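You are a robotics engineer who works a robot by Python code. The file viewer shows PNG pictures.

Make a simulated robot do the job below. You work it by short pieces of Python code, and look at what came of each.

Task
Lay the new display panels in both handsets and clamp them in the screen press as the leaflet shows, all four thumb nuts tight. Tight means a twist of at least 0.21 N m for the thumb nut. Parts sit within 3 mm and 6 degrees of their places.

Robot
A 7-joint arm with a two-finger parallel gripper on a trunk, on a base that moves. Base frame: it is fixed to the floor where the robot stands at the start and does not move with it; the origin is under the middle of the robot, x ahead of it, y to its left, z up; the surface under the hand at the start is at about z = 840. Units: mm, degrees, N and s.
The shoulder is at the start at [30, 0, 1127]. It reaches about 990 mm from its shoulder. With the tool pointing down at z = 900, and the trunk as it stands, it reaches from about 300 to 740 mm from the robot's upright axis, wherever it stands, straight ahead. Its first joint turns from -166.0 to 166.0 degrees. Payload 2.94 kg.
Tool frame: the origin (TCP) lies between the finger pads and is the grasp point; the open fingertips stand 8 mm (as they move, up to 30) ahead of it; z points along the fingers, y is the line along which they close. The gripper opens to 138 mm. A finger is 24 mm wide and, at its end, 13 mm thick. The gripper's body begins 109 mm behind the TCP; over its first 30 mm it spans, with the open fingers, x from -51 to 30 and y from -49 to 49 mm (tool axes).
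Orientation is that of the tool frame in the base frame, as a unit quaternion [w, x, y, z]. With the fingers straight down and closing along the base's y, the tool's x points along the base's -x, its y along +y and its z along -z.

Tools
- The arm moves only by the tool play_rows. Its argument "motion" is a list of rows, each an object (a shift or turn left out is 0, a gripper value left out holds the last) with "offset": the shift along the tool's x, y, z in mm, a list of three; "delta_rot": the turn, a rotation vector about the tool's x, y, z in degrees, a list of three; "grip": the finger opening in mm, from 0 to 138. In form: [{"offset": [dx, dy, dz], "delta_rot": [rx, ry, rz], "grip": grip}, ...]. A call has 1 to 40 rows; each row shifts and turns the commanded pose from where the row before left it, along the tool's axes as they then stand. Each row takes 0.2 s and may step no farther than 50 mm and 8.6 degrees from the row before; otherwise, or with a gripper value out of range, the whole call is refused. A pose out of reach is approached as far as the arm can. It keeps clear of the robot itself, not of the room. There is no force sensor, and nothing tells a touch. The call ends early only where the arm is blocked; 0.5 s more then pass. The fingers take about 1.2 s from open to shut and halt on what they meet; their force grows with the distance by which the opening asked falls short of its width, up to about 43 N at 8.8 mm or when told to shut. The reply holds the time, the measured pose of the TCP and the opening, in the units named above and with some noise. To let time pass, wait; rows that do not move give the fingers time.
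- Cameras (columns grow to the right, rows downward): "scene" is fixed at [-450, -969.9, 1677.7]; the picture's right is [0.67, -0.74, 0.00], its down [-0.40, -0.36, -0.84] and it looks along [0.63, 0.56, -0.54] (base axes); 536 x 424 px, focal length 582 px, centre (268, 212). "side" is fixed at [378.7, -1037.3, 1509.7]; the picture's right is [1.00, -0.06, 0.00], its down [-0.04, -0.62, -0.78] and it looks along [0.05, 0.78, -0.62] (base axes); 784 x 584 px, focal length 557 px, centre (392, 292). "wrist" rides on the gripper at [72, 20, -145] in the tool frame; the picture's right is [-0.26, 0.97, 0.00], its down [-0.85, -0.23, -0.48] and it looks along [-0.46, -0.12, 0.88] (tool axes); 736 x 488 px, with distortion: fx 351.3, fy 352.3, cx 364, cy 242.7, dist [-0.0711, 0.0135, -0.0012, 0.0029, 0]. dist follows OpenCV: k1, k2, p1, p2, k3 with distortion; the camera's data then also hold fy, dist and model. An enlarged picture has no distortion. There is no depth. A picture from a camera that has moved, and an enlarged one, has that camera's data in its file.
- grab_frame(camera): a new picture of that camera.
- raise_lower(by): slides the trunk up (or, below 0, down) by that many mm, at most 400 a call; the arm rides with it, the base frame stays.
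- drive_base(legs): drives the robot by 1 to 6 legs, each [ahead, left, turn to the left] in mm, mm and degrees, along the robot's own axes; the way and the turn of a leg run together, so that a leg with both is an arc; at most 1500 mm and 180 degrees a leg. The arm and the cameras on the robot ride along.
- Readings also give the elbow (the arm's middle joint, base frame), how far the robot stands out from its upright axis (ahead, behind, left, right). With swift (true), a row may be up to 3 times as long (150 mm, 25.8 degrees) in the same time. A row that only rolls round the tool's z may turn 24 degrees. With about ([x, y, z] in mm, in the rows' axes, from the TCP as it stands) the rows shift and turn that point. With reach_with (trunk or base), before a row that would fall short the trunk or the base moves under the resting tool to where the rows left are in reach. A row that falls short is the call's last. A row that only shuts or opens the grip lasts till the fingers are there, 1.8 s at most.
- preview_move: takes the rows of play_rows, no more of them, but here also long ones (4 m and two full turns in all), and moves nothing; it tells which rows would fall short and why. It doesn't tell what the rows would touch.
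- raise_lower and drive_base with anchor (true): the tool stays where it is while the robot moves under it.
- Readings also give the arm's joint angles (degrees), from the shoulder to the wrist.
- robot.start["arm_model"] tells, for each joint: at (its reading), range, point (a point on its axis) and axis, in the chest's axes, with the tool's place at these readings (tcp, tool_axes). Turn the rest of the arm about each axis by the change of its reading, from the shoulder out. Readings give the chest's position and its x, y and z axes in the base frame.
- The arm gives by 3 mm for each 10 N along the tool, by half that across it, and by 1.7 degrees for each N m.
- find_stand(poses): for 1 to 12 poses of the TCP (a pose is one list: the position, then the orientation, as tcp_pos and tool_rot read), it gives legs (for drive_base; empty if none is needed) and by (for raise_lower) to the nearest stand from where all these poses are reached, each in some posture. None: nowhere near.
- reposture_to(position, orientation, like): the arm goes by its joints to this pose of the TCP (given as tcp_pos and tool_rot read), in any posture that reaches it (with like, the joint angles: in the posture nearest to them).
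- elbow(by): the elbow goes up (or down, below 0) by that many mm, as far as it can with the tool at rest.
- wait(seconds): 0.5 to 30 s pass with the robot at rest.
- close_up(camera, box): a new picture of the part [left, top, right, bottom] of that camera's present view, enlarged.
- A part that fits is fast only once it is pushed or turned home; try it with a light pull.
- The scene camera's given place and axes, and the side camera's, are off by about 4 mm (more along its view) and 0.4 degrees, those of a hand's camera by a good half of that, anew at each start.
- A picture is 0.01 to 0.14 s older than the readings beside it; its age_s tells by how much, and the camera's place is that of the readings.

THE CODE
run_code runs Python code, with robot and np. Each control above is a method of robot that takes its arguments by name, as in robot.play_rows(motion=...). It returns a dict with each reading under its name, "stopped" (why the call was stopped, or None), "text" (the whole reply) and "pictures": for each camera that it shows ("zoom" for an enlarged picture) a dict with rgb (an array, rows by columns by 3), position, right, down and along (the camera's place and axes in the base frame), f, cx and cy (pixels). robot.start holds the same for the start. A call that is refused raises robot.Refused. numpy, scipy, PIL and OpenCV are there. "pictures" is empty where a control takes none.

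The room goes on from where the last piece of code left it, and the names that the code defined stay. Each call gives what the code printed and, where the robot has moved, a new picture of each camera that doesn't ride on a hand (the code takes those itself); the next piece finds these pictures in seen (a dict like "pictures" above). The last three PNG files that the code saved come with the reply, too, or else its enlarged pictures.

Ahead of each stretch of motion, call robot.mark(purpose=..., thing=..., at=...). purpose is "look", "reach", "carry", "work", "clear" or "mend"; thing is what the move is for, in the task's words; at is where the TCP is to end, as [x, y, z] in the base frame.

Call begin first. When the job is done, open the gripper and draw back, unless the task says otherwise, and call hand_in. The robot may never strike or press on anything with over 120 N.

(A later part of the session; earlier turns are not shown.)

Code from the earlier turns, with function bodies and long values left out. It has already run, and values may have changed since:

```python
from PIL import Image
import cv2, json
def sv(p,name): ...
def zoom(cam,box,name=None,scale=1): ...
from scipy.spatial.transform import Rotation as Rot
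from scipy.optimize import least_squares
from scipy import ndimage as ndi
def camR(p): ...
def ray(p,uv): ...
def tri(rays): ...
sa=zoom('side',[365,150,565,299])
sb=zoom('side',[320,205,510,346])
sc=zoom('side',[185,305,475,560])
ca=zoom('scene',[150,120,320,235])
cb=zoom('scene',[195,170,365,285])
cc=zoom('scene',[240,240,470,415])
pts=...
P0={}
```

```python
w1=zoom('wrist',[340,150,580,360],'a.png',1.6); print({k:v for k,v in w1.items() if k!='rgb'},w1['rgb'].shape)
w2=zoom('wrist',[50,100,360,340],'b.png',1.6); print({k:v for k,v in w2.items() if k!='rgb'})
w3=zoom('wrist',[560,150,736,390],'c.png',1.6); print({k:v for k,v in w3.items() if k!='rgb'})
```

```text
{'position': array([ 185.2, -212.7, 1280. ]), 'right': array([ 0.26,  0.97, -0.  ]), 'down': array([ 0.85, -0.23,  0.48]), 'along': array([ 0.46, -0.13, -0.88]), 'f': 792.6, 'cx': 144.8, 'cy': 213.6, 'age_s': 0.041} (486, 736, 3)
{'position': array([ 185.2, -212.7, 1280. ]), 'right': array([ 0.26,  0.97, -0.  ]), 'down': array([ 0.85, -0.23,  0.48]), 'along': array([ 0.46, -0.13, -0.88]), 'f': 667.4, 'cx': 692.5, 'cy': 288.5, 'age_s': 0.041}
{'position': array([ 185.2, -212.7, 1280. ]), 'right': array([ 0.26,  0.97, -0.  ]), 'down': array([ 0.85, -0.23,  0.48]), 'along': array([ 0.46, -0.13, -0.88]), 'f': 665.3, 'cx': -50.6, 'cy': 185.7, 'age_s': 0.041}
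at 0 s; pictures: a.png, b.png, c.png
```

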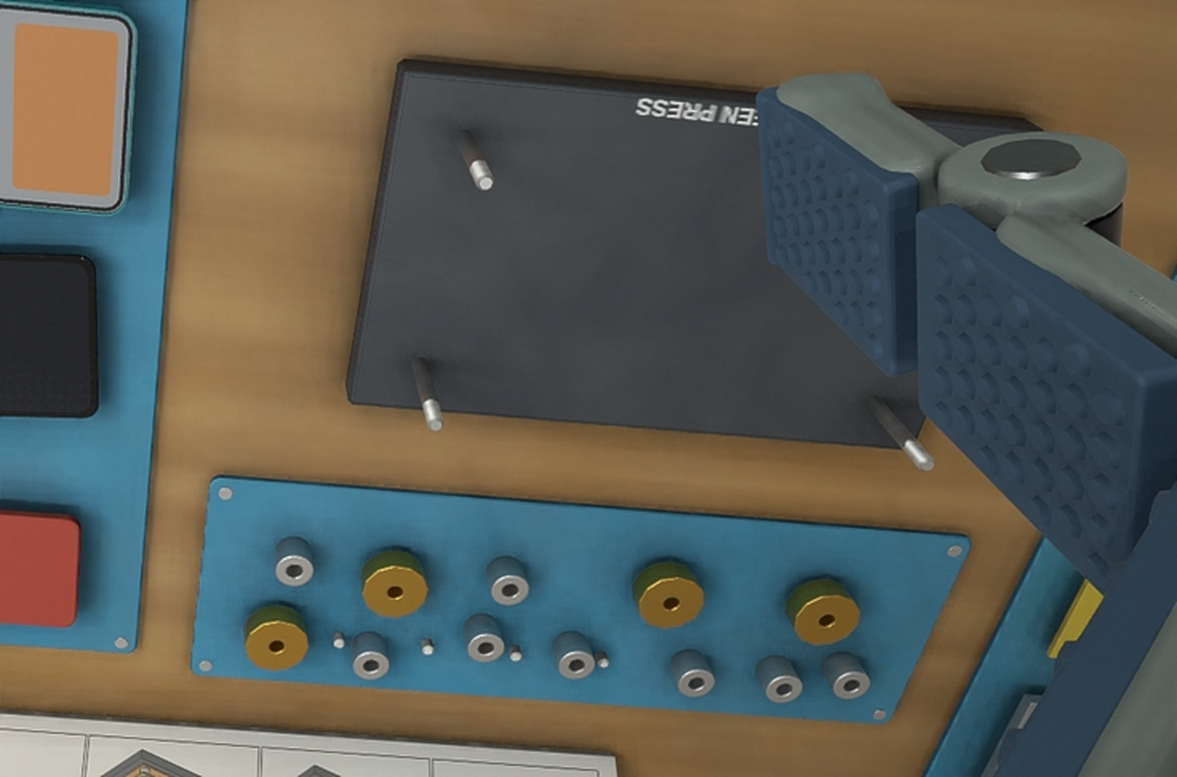

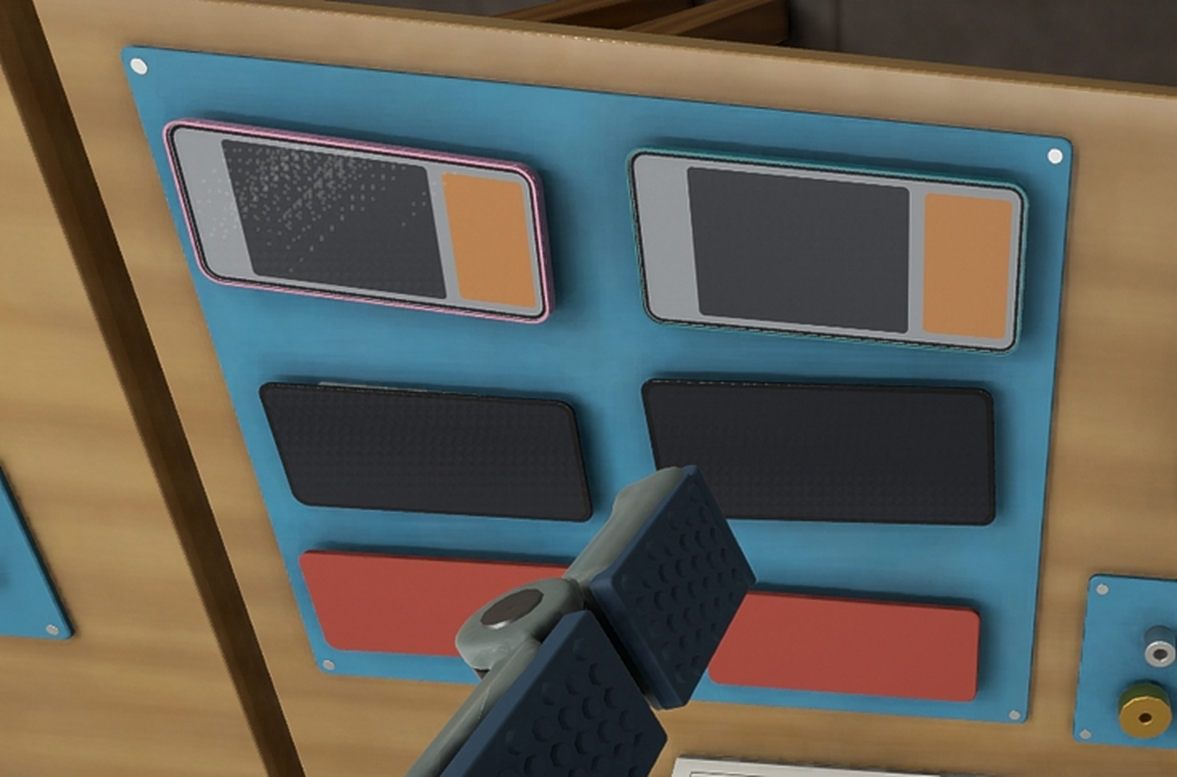

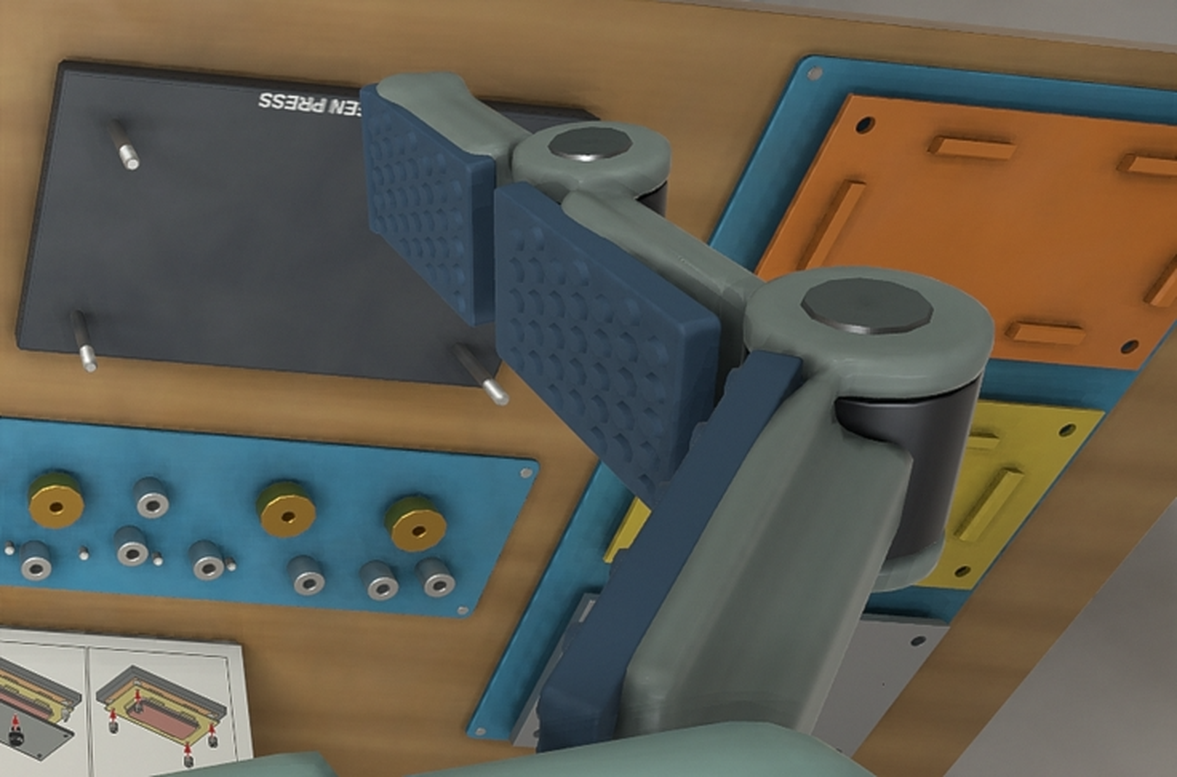

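```python
import time
CORR={c:np.zeros(6) for c in('scene','side','wrist')}   # rotvec(rad, cam frame), shift(mm, cam frame)
NAT={'scene':(536,424,582.,268.,212.),'side':(784,584,557.,392.,292.),'wrist':(736,488,351.3,364.,242.7)}
WK=np.array([[351.3,0,364],[0,352.3,242.7],[0,0,1]]); WD=np.array([-0.0711,0.0135,-0.0012,0.0029,0])
class View:
    def __init__(s,cam,name=''):
        s.cam=cam;s.name=name;s.tiles=[];s.d=np.zeros(6)
        p=robot.grab_frame(camera=cam)['pictures'][cam]; s.full=p
        s.R0=camR(p);s.c0=np.array(p['position'],float)
    def pose(s,corr=None,d=None):
        k=(CORR[s.cam] if corr is None else corr)+(s.d if d is None else d)
        return Rot.from_rotvec(k[:3]).as_matrix().T@s.R0, s.c0+s.R0.T@k[3:]
    def proj(s,X,corr=None,d=None):
        R,c=s.pose(corr,d);Y=(np.asarray(X,float)-c)@R.T;return Y[...,:2]/Y[...,2:3]
    def ray(s,xy):
        R,c=s.pose();d=R.T@np.array([xy[0],xy[1],1.]);return c,d/np.linalg.norm(d)
    def onz(s,xy,z):
        c,d=s.ray(xy);return c+d*(z-c[2])/d[2]
    def pix(s,xy):
        xy=np.asarray(xy,float)
        if s.cam=='wrist':
            x,y=xy[...,0],xy[...,1];r2=x*x+y*y;k=1+WD[0]*r2+WD[1]*r2*r2
            xd=x*k+2*WD[2]*x*y+WD[3]*(r2+2*x*x);yd=y*k+WD[2]*(r2+2*y*y)+2*WD[3]*x*y
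            return np.stack([351.3*xd+364,352.3*yd+242.7],-1)
        W,H,f,cx,cy=NAT[s.cam];return xy*f+[cx,cy]
    def add(s,box):
        p=robot.close_up(camera=s.cam,box=[float(b) for b in box])['pictures']['zoom'];s.tiles.append(p);return p
    def cover(s,X,mag=6,margin=6):
        """tiles covering the world points X"""
        W,H=NAT[s.cam][:2];uv=s.pix(s.proj(X)).reshape(-1,2)
        lo=np.maximum(uv.min(0)-margin,0);hi=np.minimum(uv.max(0)+margin,[W,H])
        if (hi<=lo).any(): return
        s.coverbox([*lo,*hi],mag)
    def coverbox(s,box,mag):
        W,H=NAT[s.cam][:2];tw,th=W/mag,H/mag;lo=np.array(box[:2],float);hi=np.array(box[2:],float)
        def cs(a,b,t,M):
            if b-a<=t*.9: c=[(a+b)/2]
            else: n=int(np.ceil((b-a-t*.9)/(t*.85)))+1;c=np.linspace(a+t*.45,b-t*.45,n)
            return np.clip(c,t/2,M-t/2)
        for cy in cs(lo[1],hi[1],th,H):
            for cx in cs(lo[0],hi[0],tw,W):
                s.add([max(0,round(cx-tw/2)),max(0,round(cy-th/2)),min(W,round(cx+tw/2)),min(H,round(cy+th/2))])
    def sample(s,xy):
        sh=xy.shape[:-1];xy=xy.reshape(-1,2);uv=s.pix(xy)
        def smp(img,uv): return np.stack([ndi.map_coordinates(img[...,c].astype(np.float32),[uv[:,1],uv[:,0]],order=1,cval=0) for c in range(3)],-1)
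        out=smp(s.full['rgb'],uv-PO);best=np.zeros(len(xy))
        for p in s.tiles:
            uv=xy*p['f']+[p['cx'],p['cy']]-PO;h,w=p['rgb'].shape[:2]
            m=np.minimum(np.minimum(uv[:,0],w-1-uv[:,0]),np.minimum(uv[:,1],h-1-uv[:,1]))
            sc=np.where(m>2,np.round(np.log(p['f'])*4)*1000+m,0);k=sc>best
            if k.any(): out[k]=smp(p['rgb'],uv[k]);best[k]=sc[k]
        return out.reshape(*sh,3)
    def at(s,X): return s.sample(s.proj(X))
PO=0.0
TH=np.radians(-20.6)
def rz(a): return np.array([[np.cos(a),-np.sin(a),0],[np.sin(a),np.cos(a),0],[0,0,1]])
def rect(v,C,hw,hh,res=0.1,ang=None):
    R=rz(TH if ang is None else ang);a=np.arange(-hw,hw,res)+res/2;b=-(np.arange(-hh,hh,res)+res/2)
    A,B=np.meshgrid(a,b);X=np.asarray(C,float)+A[...,None]*R[:,0]+B[...,None]*R[:,1]
    return np.clip(v.at(X),0,255).astype(np.uint8)
def save(im,name): Image.fromarray(np.ascontiguousarray(im)).save(name)
t=time.time()
Vside=View('side','side0');Vscene=View('scene','scene0');Vw0=View('wrist','w0')
Vside.coverbox([185,160,565,560],6);print(len(Vside.tiles),time.time()-t)
Vscene.coverbox([150,135,470,410],6);print(len(Vscene.tiles),time.time()-t)
Vw0.coverbox([50,100,736,390],5);print(len(Vw0.tiles),time.time()-t)
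C=(P0['n2']+P0['n3'])/2
save(np.hstack([rect(v,C,55,150,0.3) for v in(Vside,Vscene,Vw0)]),'a.png')
```

```text
20 15.47133731842041
25 24.805793285369873
24 40.79187345504761
at 0 s; pictures: a.png
```

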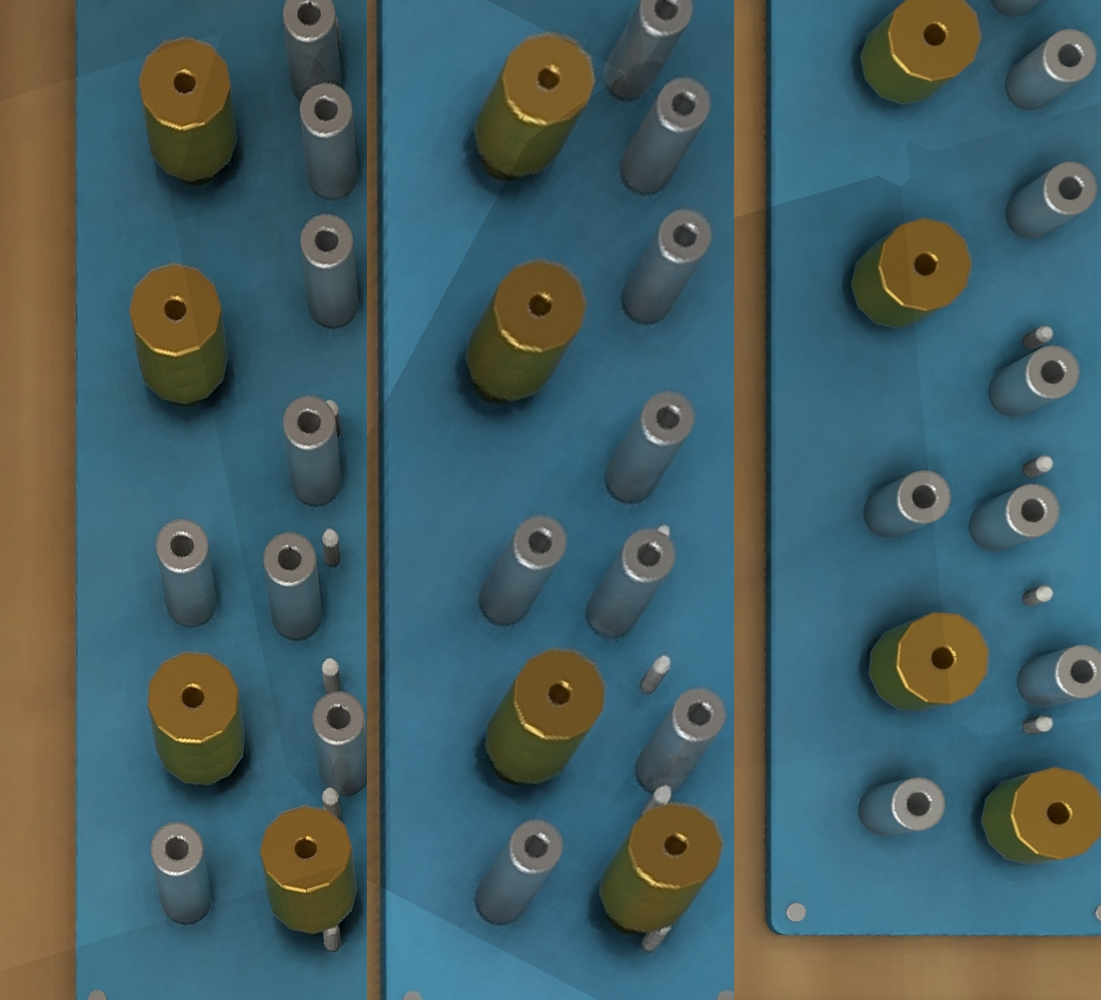

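```python
PO=0.5
def sample1(s,xy,per=False):
    """xy (N,M,2): each row N from a single tile"""
    N,M=xy.shape[:2];best=np.full(N,-1.);idx=np.full(N,-1)
    for i,p in enumerate(s.tiles):
        uv=xy*p['f']+[p['cx'],p['cy']]-PO;h,w=p['rgb'].shape[:2]
        m=np.minimum(np.minimum(uv[...,0],w-1-uv[...,0]),np.minimum(uv[...,1],h-1-uv[...,1])).min(1)
        sc=np.where(m>1,np.round(np.log(p['f'])*3)*1000+m,-1);k=sc>best;best[k]=sc[k];idx[k]=i
    out=np.zeros((N,M,3),np.float32)
    for i in set(idx):
        k=idx==i
        if i<0: img=s.full['rgb'];uv=s.pix(xy[k])-PO
        else: p=s.tiles[i];img=p['rgb'];uv=xy[k]*p['f']+[p['cx'],p['cy']]-PO
        out[k]=cv2.remap(img.astype(np.float32),uv[...,0].astype(np.float32),uv[...,1].astype(np.float32),cv2.INTER_LINEAR)
    return out
def edge_off(v,P,Nrm,rng,step=0.04,sig=0.15,sign=0):
    t=np.arange(-rng-3*sig,rng+3*sig+1e-6,step)
    X=P[:,None,:]+t[None,:,None]*Nrm[:,None,:]
    I=sample1(v,v.proj(X));G=ndi.gaussian_filter1d(I,sig/step,axis=1,order=1)/step
    g=np.linalg.norm(G,axis=2) if sign==0 else np.maximum(G.sum(2)*sign,0)/1.7
    g=np.where(np.abs(t)[None]<=rng,g,0)
    i=g.argmax(1);return t[i],g[np.arange(len(P)),i]
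def circ(v,C,r,rng=1.5,sign=0,fixr=False,arc=None,it=3):
    C=np.array(C,float);a=np.linspace(0,2*np.pi,72,endpoint=False)
    Nn=np.stack([np.cos(a),np.sin(a),0*a],1)
    if arc is not None:
        d=v.pose()[1]-C;d[2]=0;d/=np.linalg.norm(d);k=(Nn@d>=arc[0])&(Nn@d<=arc[1]);Nn=Nn[k]
    for i in range(it):
        o,g=edge_off(v,C+r*Nn,Nn,rng if i==0 else max(.5,rng/2),sign=sign)
        f=lambda p:(o-Nn[:,:2]@p[:2]-(0 if fixr else p[2]))
        s=least_squares(lambda p:np.r_[f(p),1e-4*p],np.zeros(3),loss='cauchy',f_scale=.15)
        C[:2]+=s.x[:2];r+=0 if fixr else s.x[2]
    res=f(s.x);return C,r,np.mean(np.abs(res)<.2),np.median(g)
def blobc(v,C,r,rng,sign):
    """coarse search for a disc: sign -1 = bright disc, +1 = dark disc"""
    res=.15;im=rect(v,C,r+rng+2,r+rng+2,res,0).astype(np.float32)
    im=im[...,0] 
    n=int((r+1.2)/res);yy,xx=np.mgrid[-n:n+1,-n:n+1]*res;rr=np.hypot(xx,yy)
    k=(rr<r)/np.sum(rr<r)-((rr>=r)&(rr<r+1.2))/np.sum((rr>=r)&(rr<r+1.2))
    o=cv2.filter2D(im,-1,k.astype(np.float32))*-sign;h=im.shape[0];yy,xx=(np.mgrid[:h,:im.shape[1]]+.5)*res-(r+rng+2)
    o[np.hypot(xx,yy)>rng]=-1e9;i=np.unravel_index(o.argmax(),o.shape)
    return np.array(C,float)+[xx[i],-yy[i],0]
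P0['y_fl']=P0['y_nl']+P0['o_fl']-P0['o_nl'];P0['y_nr']=P0['y_fr']+P0['o_nr']-P0['o_fr']
P0['A_fr']=P0['A_nr']+P0['A_fl']-P0['A_nl'];P0['C_fl']=P0['C_nl']+P0['C_fr']-P0['C_nr']
PT={k:v.copy() for k,v in P0.items() if k[0] in 'oylABCns'}
def kind(k):
    if k[0] in 'ABC': return 2.9,-1
    if k[0] in 'oyl': return 3.7,1
    if k[0]=='n': return 3.1,1
    if k[0]=='s': return 3.5,1
def detect(v,keys,rng=4,show='a.png',store=True):
    ims=[];out={}
    for k in keys:
        r,sg=kind(k);W,H=NAT[v.cam][:2];uv=v.pix(v.proj(PT[k]));xy=v.proj(PT[k])
        if not(3<uv[0]<W-3 and 3<uv[1]<H-3) or np.abs(xy).max()>1.3: continue
        C=blobc(v,PT[k],r,rng,sg);C,r2,q,g=circ(v,C,r,.9,sg)
        out[k]=(v.proj(C),r2,q,g,C-PT[k])
        im=rect(v,C,8,8,.125,0);cv2.circle(im,(64*16-8,64*16-8),int(abs(r2)*8*16),(0,255,0),1,cv2.LINE_AA,4)
        cv2.putText(im,k,(2,12),0,.45,(255,255,255),1);cv2.putText(im,'%.2f %.2f %d'%(r2,q,g),(2,124),0,.42,(255,255,255),1);ims.append(im)
    if ims and show: mont(ims,9,show)
    return out
def mont(ims,n,name):
    while len(ims)%n and len(ims)>n: ims.append(np.zeros_like(ims[0]))
    save(np.vstack([np.hstack(ims[i:i+n]) for i in range(0,len(ims),n)]),name)
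Dside=detect(Vside,PT,2,'a.png');Dscene=detect(Vscene,PT,2,'b.png');Dw0=detect(Vw0,PT,7,'c.png')
for k in Dw0: print(k,Dw0[k][4])
```

```text
o_fr [-1.47  5.58  0.  ]
o_nl [-3.57 -1.07  0.  ]
o_nr [2.74 0.83 0.  ]
y_fr [ 4.42 -6.26  0.  ]
y_nl [-5.48 -2.62  0.  ]
l_fl [ 1.2  -4.15  0.  ]
l_fr [-4.51 -5.56  0.  ]
l_nl [ 0.54 -7.01  0.  ]
l_nr [-2.62 -5.46  0.  ]
A_nl [-2.1  6.9  0. ]
A_nr [-5.05  3.97  0.  ]
B_fl [-3.88  2.77  0.  ]
B_fr [-4.6   0.16  0.  ]
B_nl [-1.03  0.29  0.  ]
B_nr [ 5.74 -1.66  0.  ]
C_nl [3.97 4.5  0.  ]
C_nr [0.75 0.65 0.  ]
C_fr [-2.2  -4.83  0.  ]
n1 [-5.13  3.82  0.  ]
n2 [-5.9   2.06  0.  ]
n3 [-4.45 -1.    0.  ]
n4 [-6.94  1.34  0.  ]
s1 [1.7  4.29 0.  ]
s2 [0.1  6.69 0.  ]
s3 [1.46 4.9  0.  ]
s4 [0.01 6.49 0.  ]
s5 [1.83 0.74 0.  ]
s6 [-0.98  6.26  0.  ]
s7 [-6.89  2.88  0.  ]
s8 [0.59 0.37 0.  ]
y_fl [-7.18  2.6   0.  ]
y_nr [ 5.68 -3.6   0.  ]
A_fr [-3.9   3.25  0.  ]
C_fl [5.09 3.88 0.  ]
at 0 s; pictures: a.png, b.png, c.png
```

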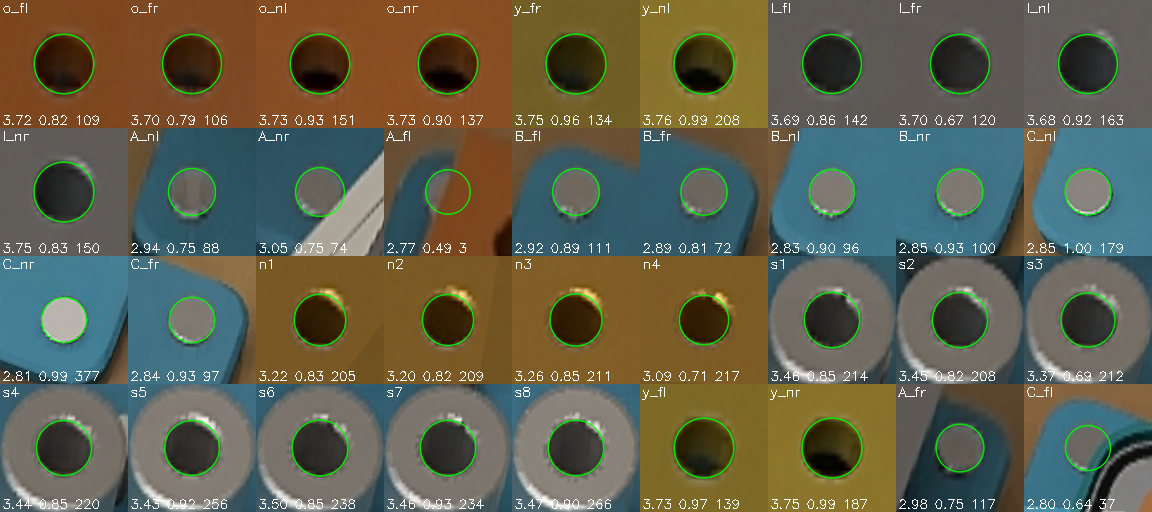

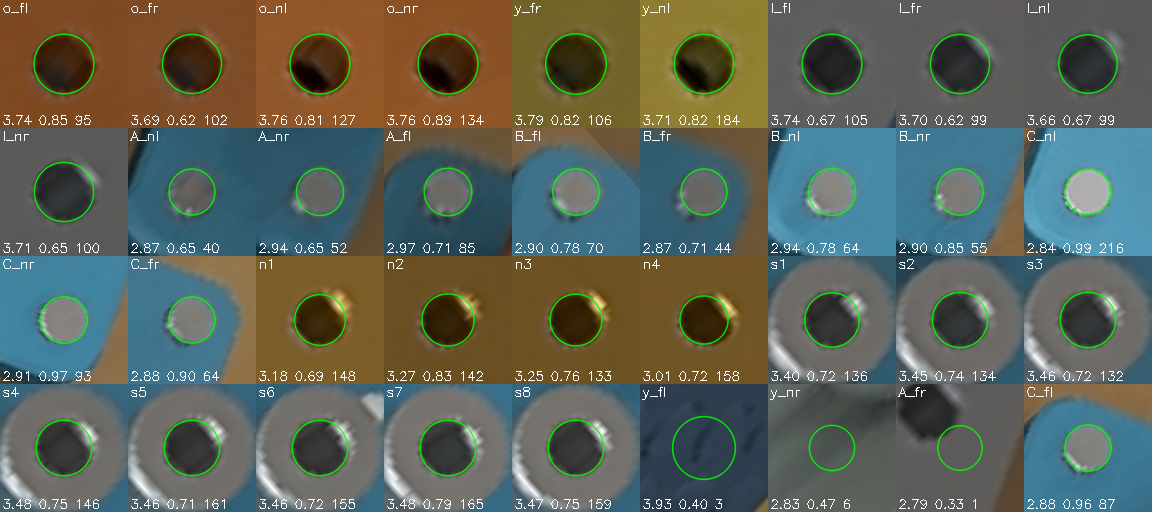

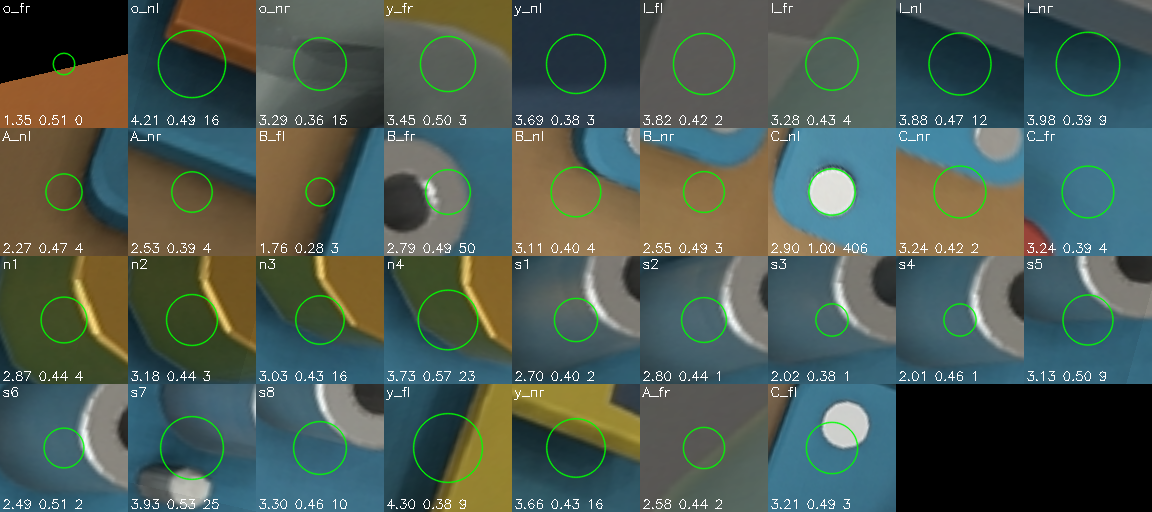

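```python
OBS=[]  # (view,key,xy,sigma_mm_at_point)
def addobs(v,D,bad=(),qmin=.55,gmin=30):
    global OBS
    OBS=[o for o in OBS if not(o[0] is v and o[1] in D)]
    for k,(xy,r,q,g,d) in D.items():
        if k in bad or q<qmin or g<gmin or abs(r-kind(k)[0])>.35: continue
        OBS.append((v,k,xy,0.1 if k[0] not in 'ns' else 0.15))
addobs(Vside,Dside,['C_fl','A_fl']);addobs(Vscene,Dscene)
def nxy(p,uv,sc): return ((np.array(uv)+.5)/sc-[p['cx'],p['cy']])/p['f']
for k,(p,uv) in {'B_nl':(w1,(225,493)),'B_nr':(w1,(205,665)),'B_fl':(w1,(954,551)),'B_fr':(w1,(879,714)),'n1':(w1,(826,620)),'n4':(w1,(276,646)),
  'C_nl':(w2,(139,66)),'C_fl':(w2,(1055,156)),'C_nr':(w2,(328,665)),'C_fr':(w2,(1014,715)),'A_nl':(w3,(814,73)),'o_nl':(w3,(865,125)),'o_fr':(w3,(1130,346)),'l_fl':(w3,(918,640))}.items():
    OBS.append((Vw0,k,nxy(p,uv,1.6),0.4))
def zgroup(k):
    if k[0] in 'ABC': return 'mat'
    return k[0]
def BA(verbose=True):
    views=list({id(o[0]):o[0] for o in OBS}.values());wv=[v for v in views if v.cam=='wrist']
    keys=sorted({o[1] for o in OBS});groups=sorted({zgroup(k) for k in keys})
    cams=['scene','side','wrist']
    x0=np.r_[np.concatenate([CORR[c] for c in cams]),np.concatenate([v.d for v in wv]),np.concatenate([PT[k] for k in keys]),[np.mean([PT[k][2] for k in keys if zgroup(k)==g]) for g in groups]]
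    ki={k:i for i,k in enumerate(keys)};gi=np.array([groups.index(zgroup(k)) for k in keys])
    by=[(v,np.array([ki[o[1]] for o in OBS if o[0] is v]),np.array([o[2] for o in OBS if o[0] is v]),np.array([o[3] for o in OBS if o[0] is v])) for v in views]
    def un(x):
        c={n:x[6*i:6*i+6] for i,n in enumerate(cams)};d={id(v):x[18+6*i:24+6*i] for i,v in enumerate(wv)}
        n=18+6*len(wv);return c,d,x[n:n+3*len(keys)].reshape(-1,3),x[n+3*len(keys):]
    def f(x,parts=False):
        c,d,X,zg=un(x);r=[];pp=[]
        for v,i,xy,sg in by:
            dist=np.linalg.norm(X[i]-v.c0,axis=1)
            e=(v.proj(X[i],c[v.cam],d.get(id(v),np.zeros(6)))-xy)*dist[:,None];pp.append(e)
            e=e/sg[:,None];e=np.sign(e)*np.sqrt(2*4*(np.sqrt(1+e*e/4)-1));r.append(e.ravel())
        if parts: return pp
        for n in cams:
            s=1 if n!='wrist' else .55
            r.append(c[n]/(s*np.r_[[np.radians(.35)]*3,3,3,5]))
        for v in wv: r.append(d[id(v)]/np.r_[[np.radians(.06)]*3,.25,.25,.25])
        r.append((X[:,2]-zg[gi])/.05)
        return np.concatenate(r)
    s=least_squares(f,x0,x_scale='jac');c,d,X,zg=un(s.x)
    for n in cams: CORR[n]=c[n].copy()
    for v in wv: v.d=d[id(v)].copy()
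    for k in keys: PT[k]=X[ki[k]].copy()
    cov=np.linalg.pinv(s.jac.T@s.jac);sd=np.sqrt(np.diag(cov))
    if verbose:
        for i,n in enumerate(cams): print(n,np.degrees(CORR[n][:3]),CORR[n][3:],'+-',np.degrees(sd[6*i:6*i+3]),sd[6*i+3:6*i+6])
        for (v,i,_,_),e in zip(by,f(s.x,True)): print(v.name,len(i),'rms %.3f max %.2f'%(np.sqrt((e**2).mean()),np.abs(e).max()),keys[i[np.abs(e).max(1).argmax()]],np.degrees(v.d[:3]),v.d[3:])
        print(dict(zip(groups,np.round(zg,2))),'sd pt',sd[18+6*len(wv):][:3])
BA()
Dw0=detect(Vw0,PT,2,'c.png');addobs(Vw0,Dw0);BA()
for k in PT: print(k,PT[k])
```

```text
scene [ 0.27 -0.13  0.4 ] [1.42 0.78 2.47] +- [0.03 0.1  0.07] [1.96 1.66 3.81]
side [0.2  0.28 0.05] [ 1.03 -2.12 -3.32] +- [0.03 0.1  0.07] [1.95 1.86 2.91]
wrist [0.06 0.08 0.12] [-0.04 -0.8  -0.06] +- [0.08 0.08 0.11] [1.55 1.45 1.92]
side0 34 rms 0.022 max 0.06 A_nr [0. 0. 0.] [0. 0. 0.]
scene0 33 rms 0.023 max 0.07 A_nr [0. 0. 0.] [0. 0. 0.]
w0 14 rms 0.195 max 0.36 o_fr [0.01 0.01 0.01] [-0.   -0.02 -0.  ]
{'l': np.float64(854.71), 'mat': np.float64(841.43), 'n': np.float64(857.05), 'o': np.float64(851.89), 's': np.float64(854.63), 'y': np.float64(851.87)} sd pt [2.69 3.2  2.41]
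scene [ 0.26 -0.11  0.38] [0.57 0.55 2.17] +- [0.01 0.1  0.06] [1.93 1.58 3.81]
side [0.16 0.25 0.04] [ 1.52 -2.57 -3.51] +- [0.01 0.09 0.07] [1.92 1.84 2.9 ]
wrist [0.1  0.09 0.1 ] [-0.29 -0.82  0.49] +- [0.06 0.08 0.11] [1.55 1.44 1.9 ]
side0 34 rms 0.029 max 0.11 n4 [0. 0. 0.] [0. 0. 0.]
scene0 33 rms 0.032 max 0.09 n4 [0. 0. 0.] [0. 0. 0.]
w0 27 rms 0.087 max 0.51 o_fr [0.01 0.01 0.01] [-0.01 -0.02  0.  ]
{'l': np.float64(854.4), 'mat': np.float64(841.08), 'n': np.float64(856.72), 'o': np.float64(851.48), 's': np.float64(854.29), 'y': np.float64(851.47)} sd pt [2.63 3.08 2.4 ]
o_fl [497.43 301.41 851.48]
o_fr [583.49 268.69 851.48]
o_nl [433.51 132.89 851.49]
o_nr [519.65 100.16 851.49]
y_fr [714.7  219.01 851.48]
y_nl [564.6   83.22 851.47]
l_fl [759.66 202.01 854.41]
l_fr [845.85 169.38 854.41]
l_nl [695.69  33.49 854.39]
l_nr [781.88   0.85 854.4 ]
A_nl [409.41 117.45 841.08]
A_nr [789.75 -26.75 841.05]
A_fl [489.79 329.09 841.08]
B_fl [595.07  -0.06 841.08]
B_fr [685.08 -34.2  841.1 ]
B_nl [ 482.89 -296.03  841.09]
B_nr [ 572.82 -330.11  841.09]
C_nl [ 145.91 -591.34  841.07]
C_nr [ 423.12 -696.5   841.08]
C_fr [ 549.62 -363.07  841.08]
n1 [604.61 -60.93 856.72]
n2 [ 577.4  -124.66  856.71]
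n3 [ 540.37 -237.22  856.71]
n4 [ 555.98 -292.81  856.75]
s1 [648.49 -51.12 854.28]
s2 [642.89 -80.33 854.29]
s3 [ 628.75 -118.02  854.29]
s4 [ 604.03 -168.13  854.28]
s5 [ 554.35 -189.73  854.28]
s6 [ 583.62 -205.17  854.29]
s7 [ 580.31 -255.94  854.29]
s8 [ 519.92 -275.98  854.28]
y_fl [628.5  251.7  851.47]
y_nr [650.73  50.53 851.47]
A_fr [869.95 184.84 841.08]
C_fl [ 272.42 -257.94  841.08]
at 0 s; pictures: c.png
```

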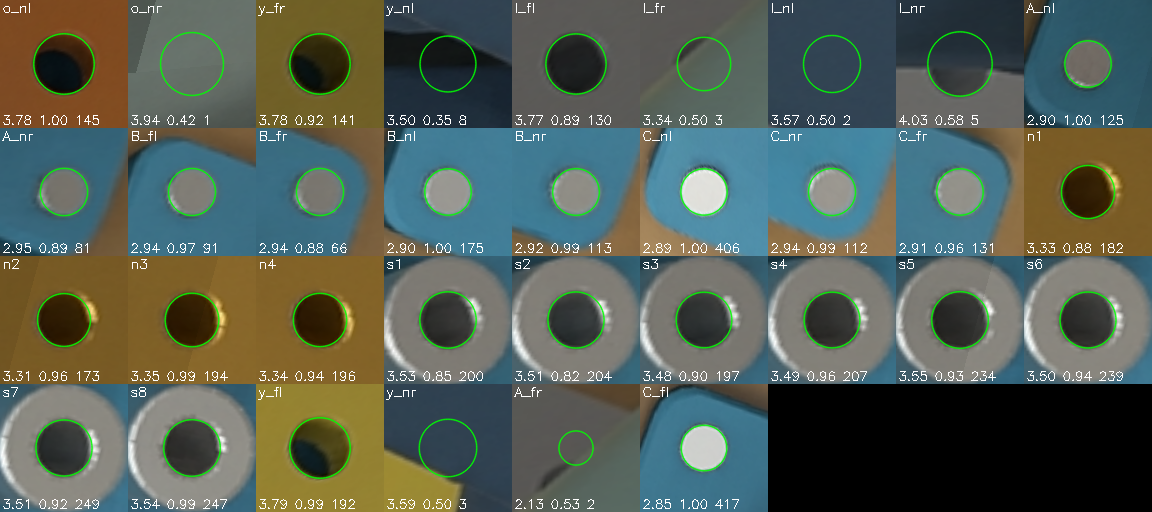

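```python
OBS=[o for o in OBS if not(o[0] is Vw0 and o[1]=='o_fr')];BA(False)
d=PT['C_nr']-PT['C_nl'];print(np.degrees(np.arctan2(d[1],d[0])));d=PT['A_nr']-PT['A_nl'];TH=np.arctan2(d[1],d[0]);print(np.degrees(TH))
MK=[k for k in PT if k[0] in 'ABC']
ORG=np.r_[(PT['B_nl'][:2]+PT['B_fl'][:2])/2,0]
REF={k:rz(TH).T@(PT[k]-ORG) for k in MK}
def refit():
    global SIM,TH
    A=np.array([REF[k] for k in MK]);B=np.array([PT[k] for k in MK])
    s=least_squares(lambda p:((A-[0,0,A[:,2].mean()])@rz(p[0]).T*p[1]+p[2:5]-B).ravel(),[TH,1,*ORG[:2],841])
    SIM=s.x;TH=SIM[0];return np.degrees(SIM[0]),SIM[1],SIM[2:],np.abs(s.fun).max()
ZREF=np.mean([REF[k][2] for k in MK])
def W(X): return (np.asarray(X,float)-[0,0,ZREF])@rz(SIM[0]).T*SIM[1]+SIM[2:5]
def T(X): return (np.asarray(X,float)-SIM[2:5])@rz(SIM[0])/SIM[1]+[0,0,ZREF]
print(refit())
for k in PT: print(k,T(PT[k]))
# posts: re-triangulate the hand-picked points with corrected cameras
def tri2(k):
    a,ua,b,ub=pts[k];return tri([Vside.ray(nxy(a,ua,1.6)),Vscene.ray(nxy(b,ub,2))])
for k in pts:
    if k[:2] in('t_','b_','te','pi'): X,e=tri2(k);P0[k]=X;print(k,T(X),np.round(e,2))
def vrect(v,C,hw,z0,z1,res=.05,grid=True,ang=None):
    """picture on the upright plane through C that faces the camera"""
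    C=np.array(C,float);d=v.pose()[1]-C;d[2]=0;d/=np.linalg.norm(d);e=np.array([-d[1],d[0],0]) if ang is None else rz(ang)[:,0]
    a=np.arange(-hw,hw,res)+res/2;z=z1-(np.arange(0,z1-z0,res)+res/2);A,Zz=np.meshgrid(a,z)
    X=A[...,None]*e+[C[0],C[1],0];X[...,2]=Zz
    im=np.ascontiguousarray(np.clip(v.at(X),0,255).astype(np.uint8))
    if grid:
        for zz in range(int(np.ceil(z0)),int(z1)+1):
            y=int((z1-zz)/res);cv2.line(im,(0,y),(12 if zz%5==0 else 5,y),(0,255,0),1)
            if zz%5==0: cv2.putText(im,str(zz),(14,y+4),0,.4,(0,255,0),1)
        for aa in range(-int(hw),int(hw)+1):
            x=int((aa+hw)/res);cv2.line(im,(x,0),(x,12 if aa%5==0 else 5),(0,255,0),1)
    return im
ims=[vrect(v,P0[k],7,845,903,.06) for k in('t_nl','t_nr') for v in(Vside,Vscene)]
save(np.hstack(ims),'a.png')
ims=[vrect(v,PT[k],17,830,870,.07) for k in('n3','s8') for v in(Vside,Vscene)]
mont(ims,2,'b.png')
```

```text
-20.773237073550288
-20.7634926929834
(np.float64(-20.7634926929834), np.float64(0.9999999999999999), array([ 539.01, -148.01,  841.06]), np.float64(8.526512829121202e-14))
o_fl [-198.19  405.55  851.47]
o_fr [-106.09  405.44  851.47]
o_nl [-198.22  225.3   851.47]
o_nr [-106.07  225.23  851.48]
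y_fr [ 34.19 405.56 851.45]
y_nl [-58.03 225.35 851.44]
l_fl [ 82.26 405.6  854.38]
l_fr [174.43 405.63 854.38]
l_nl [ 82.19 225.32 854.37]
l_nr [174.36 225.36 854.38]
A_nl [-215.28  202.34  841.06]
A_nr [191.5  202.34 841.03]
A_fl [-215.14  428.75  841.06]
B_fl [ -0.01 158.27 841.05]
B_fr [ 96.26 158.26 841.08]
B_nl [   0.01 -158.27  841.07]
B_nr [  96.19 -158.25  841.07]
C_nl [-210.4  -553.89  841.05]
C_nr [  86.09 -553.94  841.05]
C_fr [  86.18 -197.3   841.06]
n1 [ 30.49 104.74 856.7 ]
n2 [ 27.63  35.49 856.69]
n3 [ 32.91 -82.9  856.69]
n4 [  67.22 -129.35  856.73]
s1 [ 68.04 129.47 854.26]
s2 [ 73.17 100.16 854.27]
s3 [ 73.3   59.9  854.27]
s4 [ 67.96   4.28 854.26]
s5 [ 29.16 -33.54 854.26]
s6 [ 62.   -37.59 854.27]
s7 [ 76.9  -86.24 854.27]
s8 [  27.54 -126.39  854.26]
y_fl [-58.01 405.56 851.44]
y_nr [ 34.1  225.32 851.45]
A_fr [191.48 428.64 841.06]
C_fl [-210.3  -197.28  841.06]
t_fl [-167.76   89.74  897.88] [0.22 0.22]
t_fr [-75.95  90.16 897.63] [0.06 0.06]
t_nl [-167.93  -90.37  897.99] [0.16 0.16]
t_nr [-75.98 -90.03 897.63] [0.14 0.14]
b_fl [-168.31   89.37  854.02] [0.24 0.24]
b_fr [-75.81  90.1  853.52] [0.27 0.27]
b_nl [-168.46  -90.62  853.67] [0.27 0.27]
b_nr [-75.79 -90.96 853.45] [0.16 0.16]
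teal_batt_nl [-195.22 -339.22  853.41] [0.15 0.15]
teal_batt_nr [-133.7  -340.97  854.81] [0.22 0.22]
teal_batt_fl [-195.51 -256.14  857.03] [0.7 0.7]
teal_batt_fr [-132.76 -255.08  855.06] [0.17 0.17]
pink_batt_nl [-188.3  -519.58  854.42] [0.25 0.25]
pink_batt_nr [-132.9  -521.93  854.12] [0.07 0.07]
pink_batt_fl [-184.65 -442.39  853.86] [0.03 0.03]
pink_batt_fr [-129.75 -445.76  855.21] [0.43 0.43]
at 0 s; pictures: a.png, b.png
```

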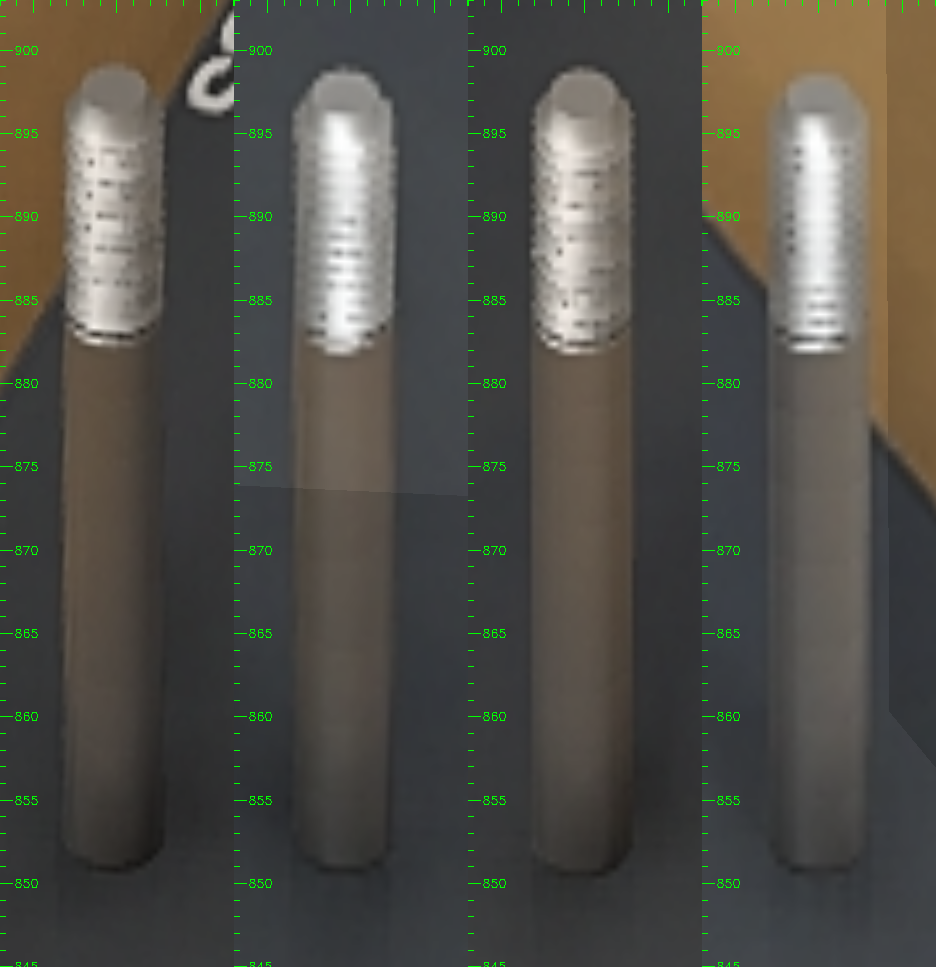

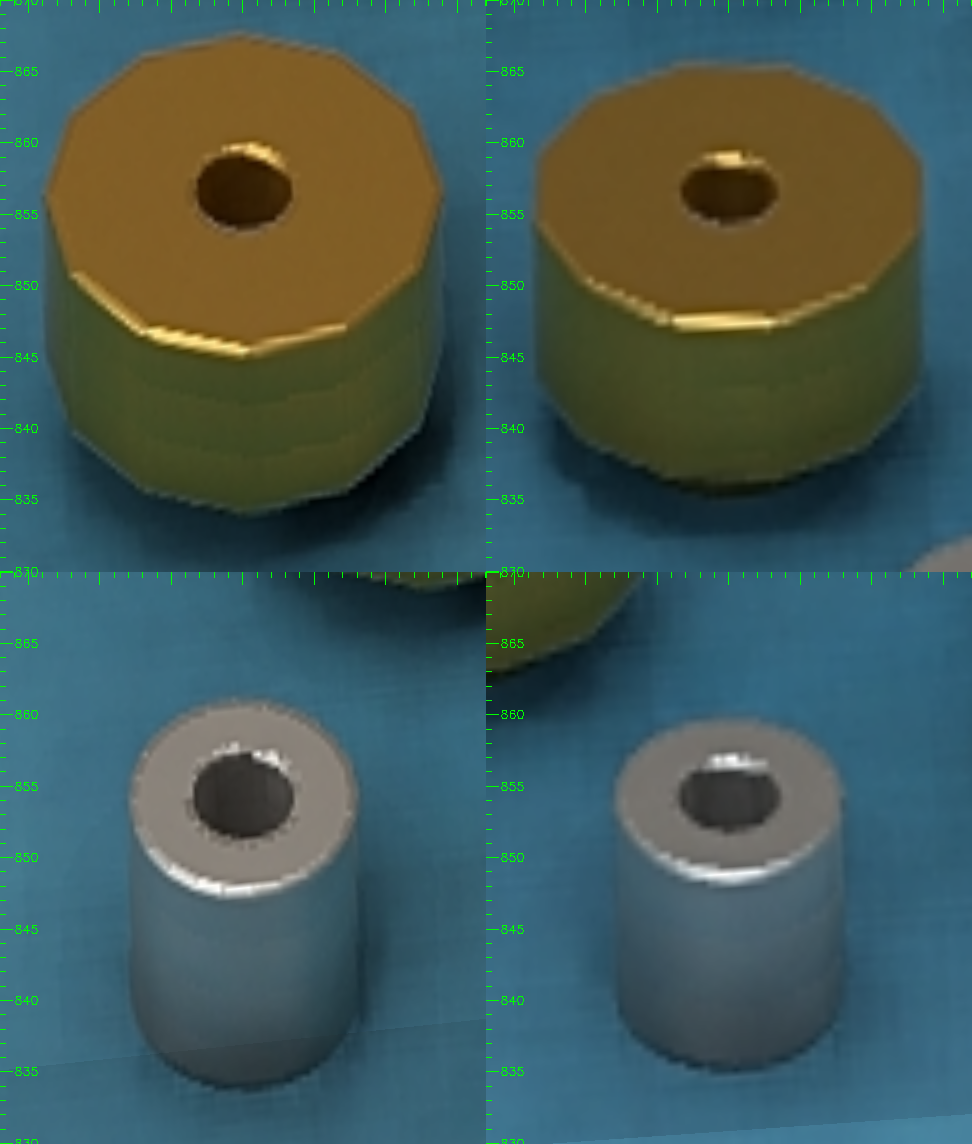

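```python
def rr_pts(hw,hl,r,n=26):
    P=[];N=[]
    for s in(1,-1):
        for t in np.linspace(-hl+r+1,hl-r-1,2*n): P.append([s*hw,t]);N.append([s,0])
        for t in np.linspace(-hw+r+1,hw-r-1,n): P.append([t,s*hl]);N.append([0,s])
    if r>1.5:
      for sx in(1,-1):
        for sy in(1,-1):
            for a in np.radians([25,45,65]): P.append([sx*(hw-r+r*np.cos(a)),sy*(hl-r+r*np.sin(a))]);N.append([sx*np.cos(a),sy*np.sin(a)])
    return np.c_[P,np.zeros(len(P))],np.c_[N,np.zeros(len(N))]
def box_model(v,p,mode='sil'):
    cx,cy,a,hw,hl,r,zt,zb=p;P,N=rr_pts(hw,hl,r);R=rz(np.radians(a))
    P=W(P@R.T+[cx,cy,zt]);N=N@R.T@rz(TH).T
    face=((v.pose()[1]-P)*N).sum(1)>0
    if mode=='sil': P[face,2]+=(zb-zt)
    return P,N,face
def fitbox(views,p,rngs=(3,1.5,.7,.4),free=range(8),gmin=12,mode='sil',pr=True,keep=None):
    p=np.array(p,float);free=list(free)
    for rng in rngs:
        data=[]
        for v in views:
            P,N,face=box_model(v,p,mode);o,g=edge_off(v,P,N,rng,sig=.2)
            Q=P+o[:,None]*N;k=g>gmin
            if keep is not None: k&=keep(v,P,N,face)
            data.append((v,v.proj(Q),k,face))
        def f(x):
            q=p.copy();q[free]=x;r=[]
            for v,xy,k,face in data:
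                P,N,_=box_model(v,q,'top')
                if mode=='sil': P[face,2]+=q[7]-q[6]
                R,c=v.pose();d=np.c_[xy,np.ones(len(xy))]@R;Q=c+d*((P[:,2]-c[2])/d[:,2])[:,None]
                r.append(((Q-P)*N).sum(1)[k])
            return np.r_[np.concatenate(r),(x-p[free])*.02]
        s=least_squares(f,p[free],loss='cauchy',f_scale=max(.12,rng/6));p[free]=s.x
    if pr: print(p,'inl %.2f n %d'%(np.mean(np.abs(s.fun)<.25),len(s.fun)))
    return p
def showbox(v,p,res=.2,m=10,z=None,draw=True):
    C=W([p[0],p[1],p[6] if z is None else z]);hw,hh=p[3]+m,p[4]+m;im=np.ascontiguousarray(rect(v,C,hw,hh,res))
    if draw:
        P,N,_=box_model(v,p)
        for X in P:
            q=rz(TH).T@(v.onz(v.proj(X),C[2])-C);cv2.circle(im,(int((q[0]+hw)/res),int((hh-q[1])/res)),1,(0,255,0),-1)
    return im
V3=[Vside,Vscene,Vw0]
ims=[rect(v,W([-60,-380,853]),160,185,.4) for v in V3[:3:2]];save(np.hstack(ims),'a.png')
ims=[rect(v,W([-12,315,851.46]),215,120,.3) for v in V3[:1]];save(np.hstack(ims),'b.png')
```

```text
at 0 s; pictures: a.png, b.png
```

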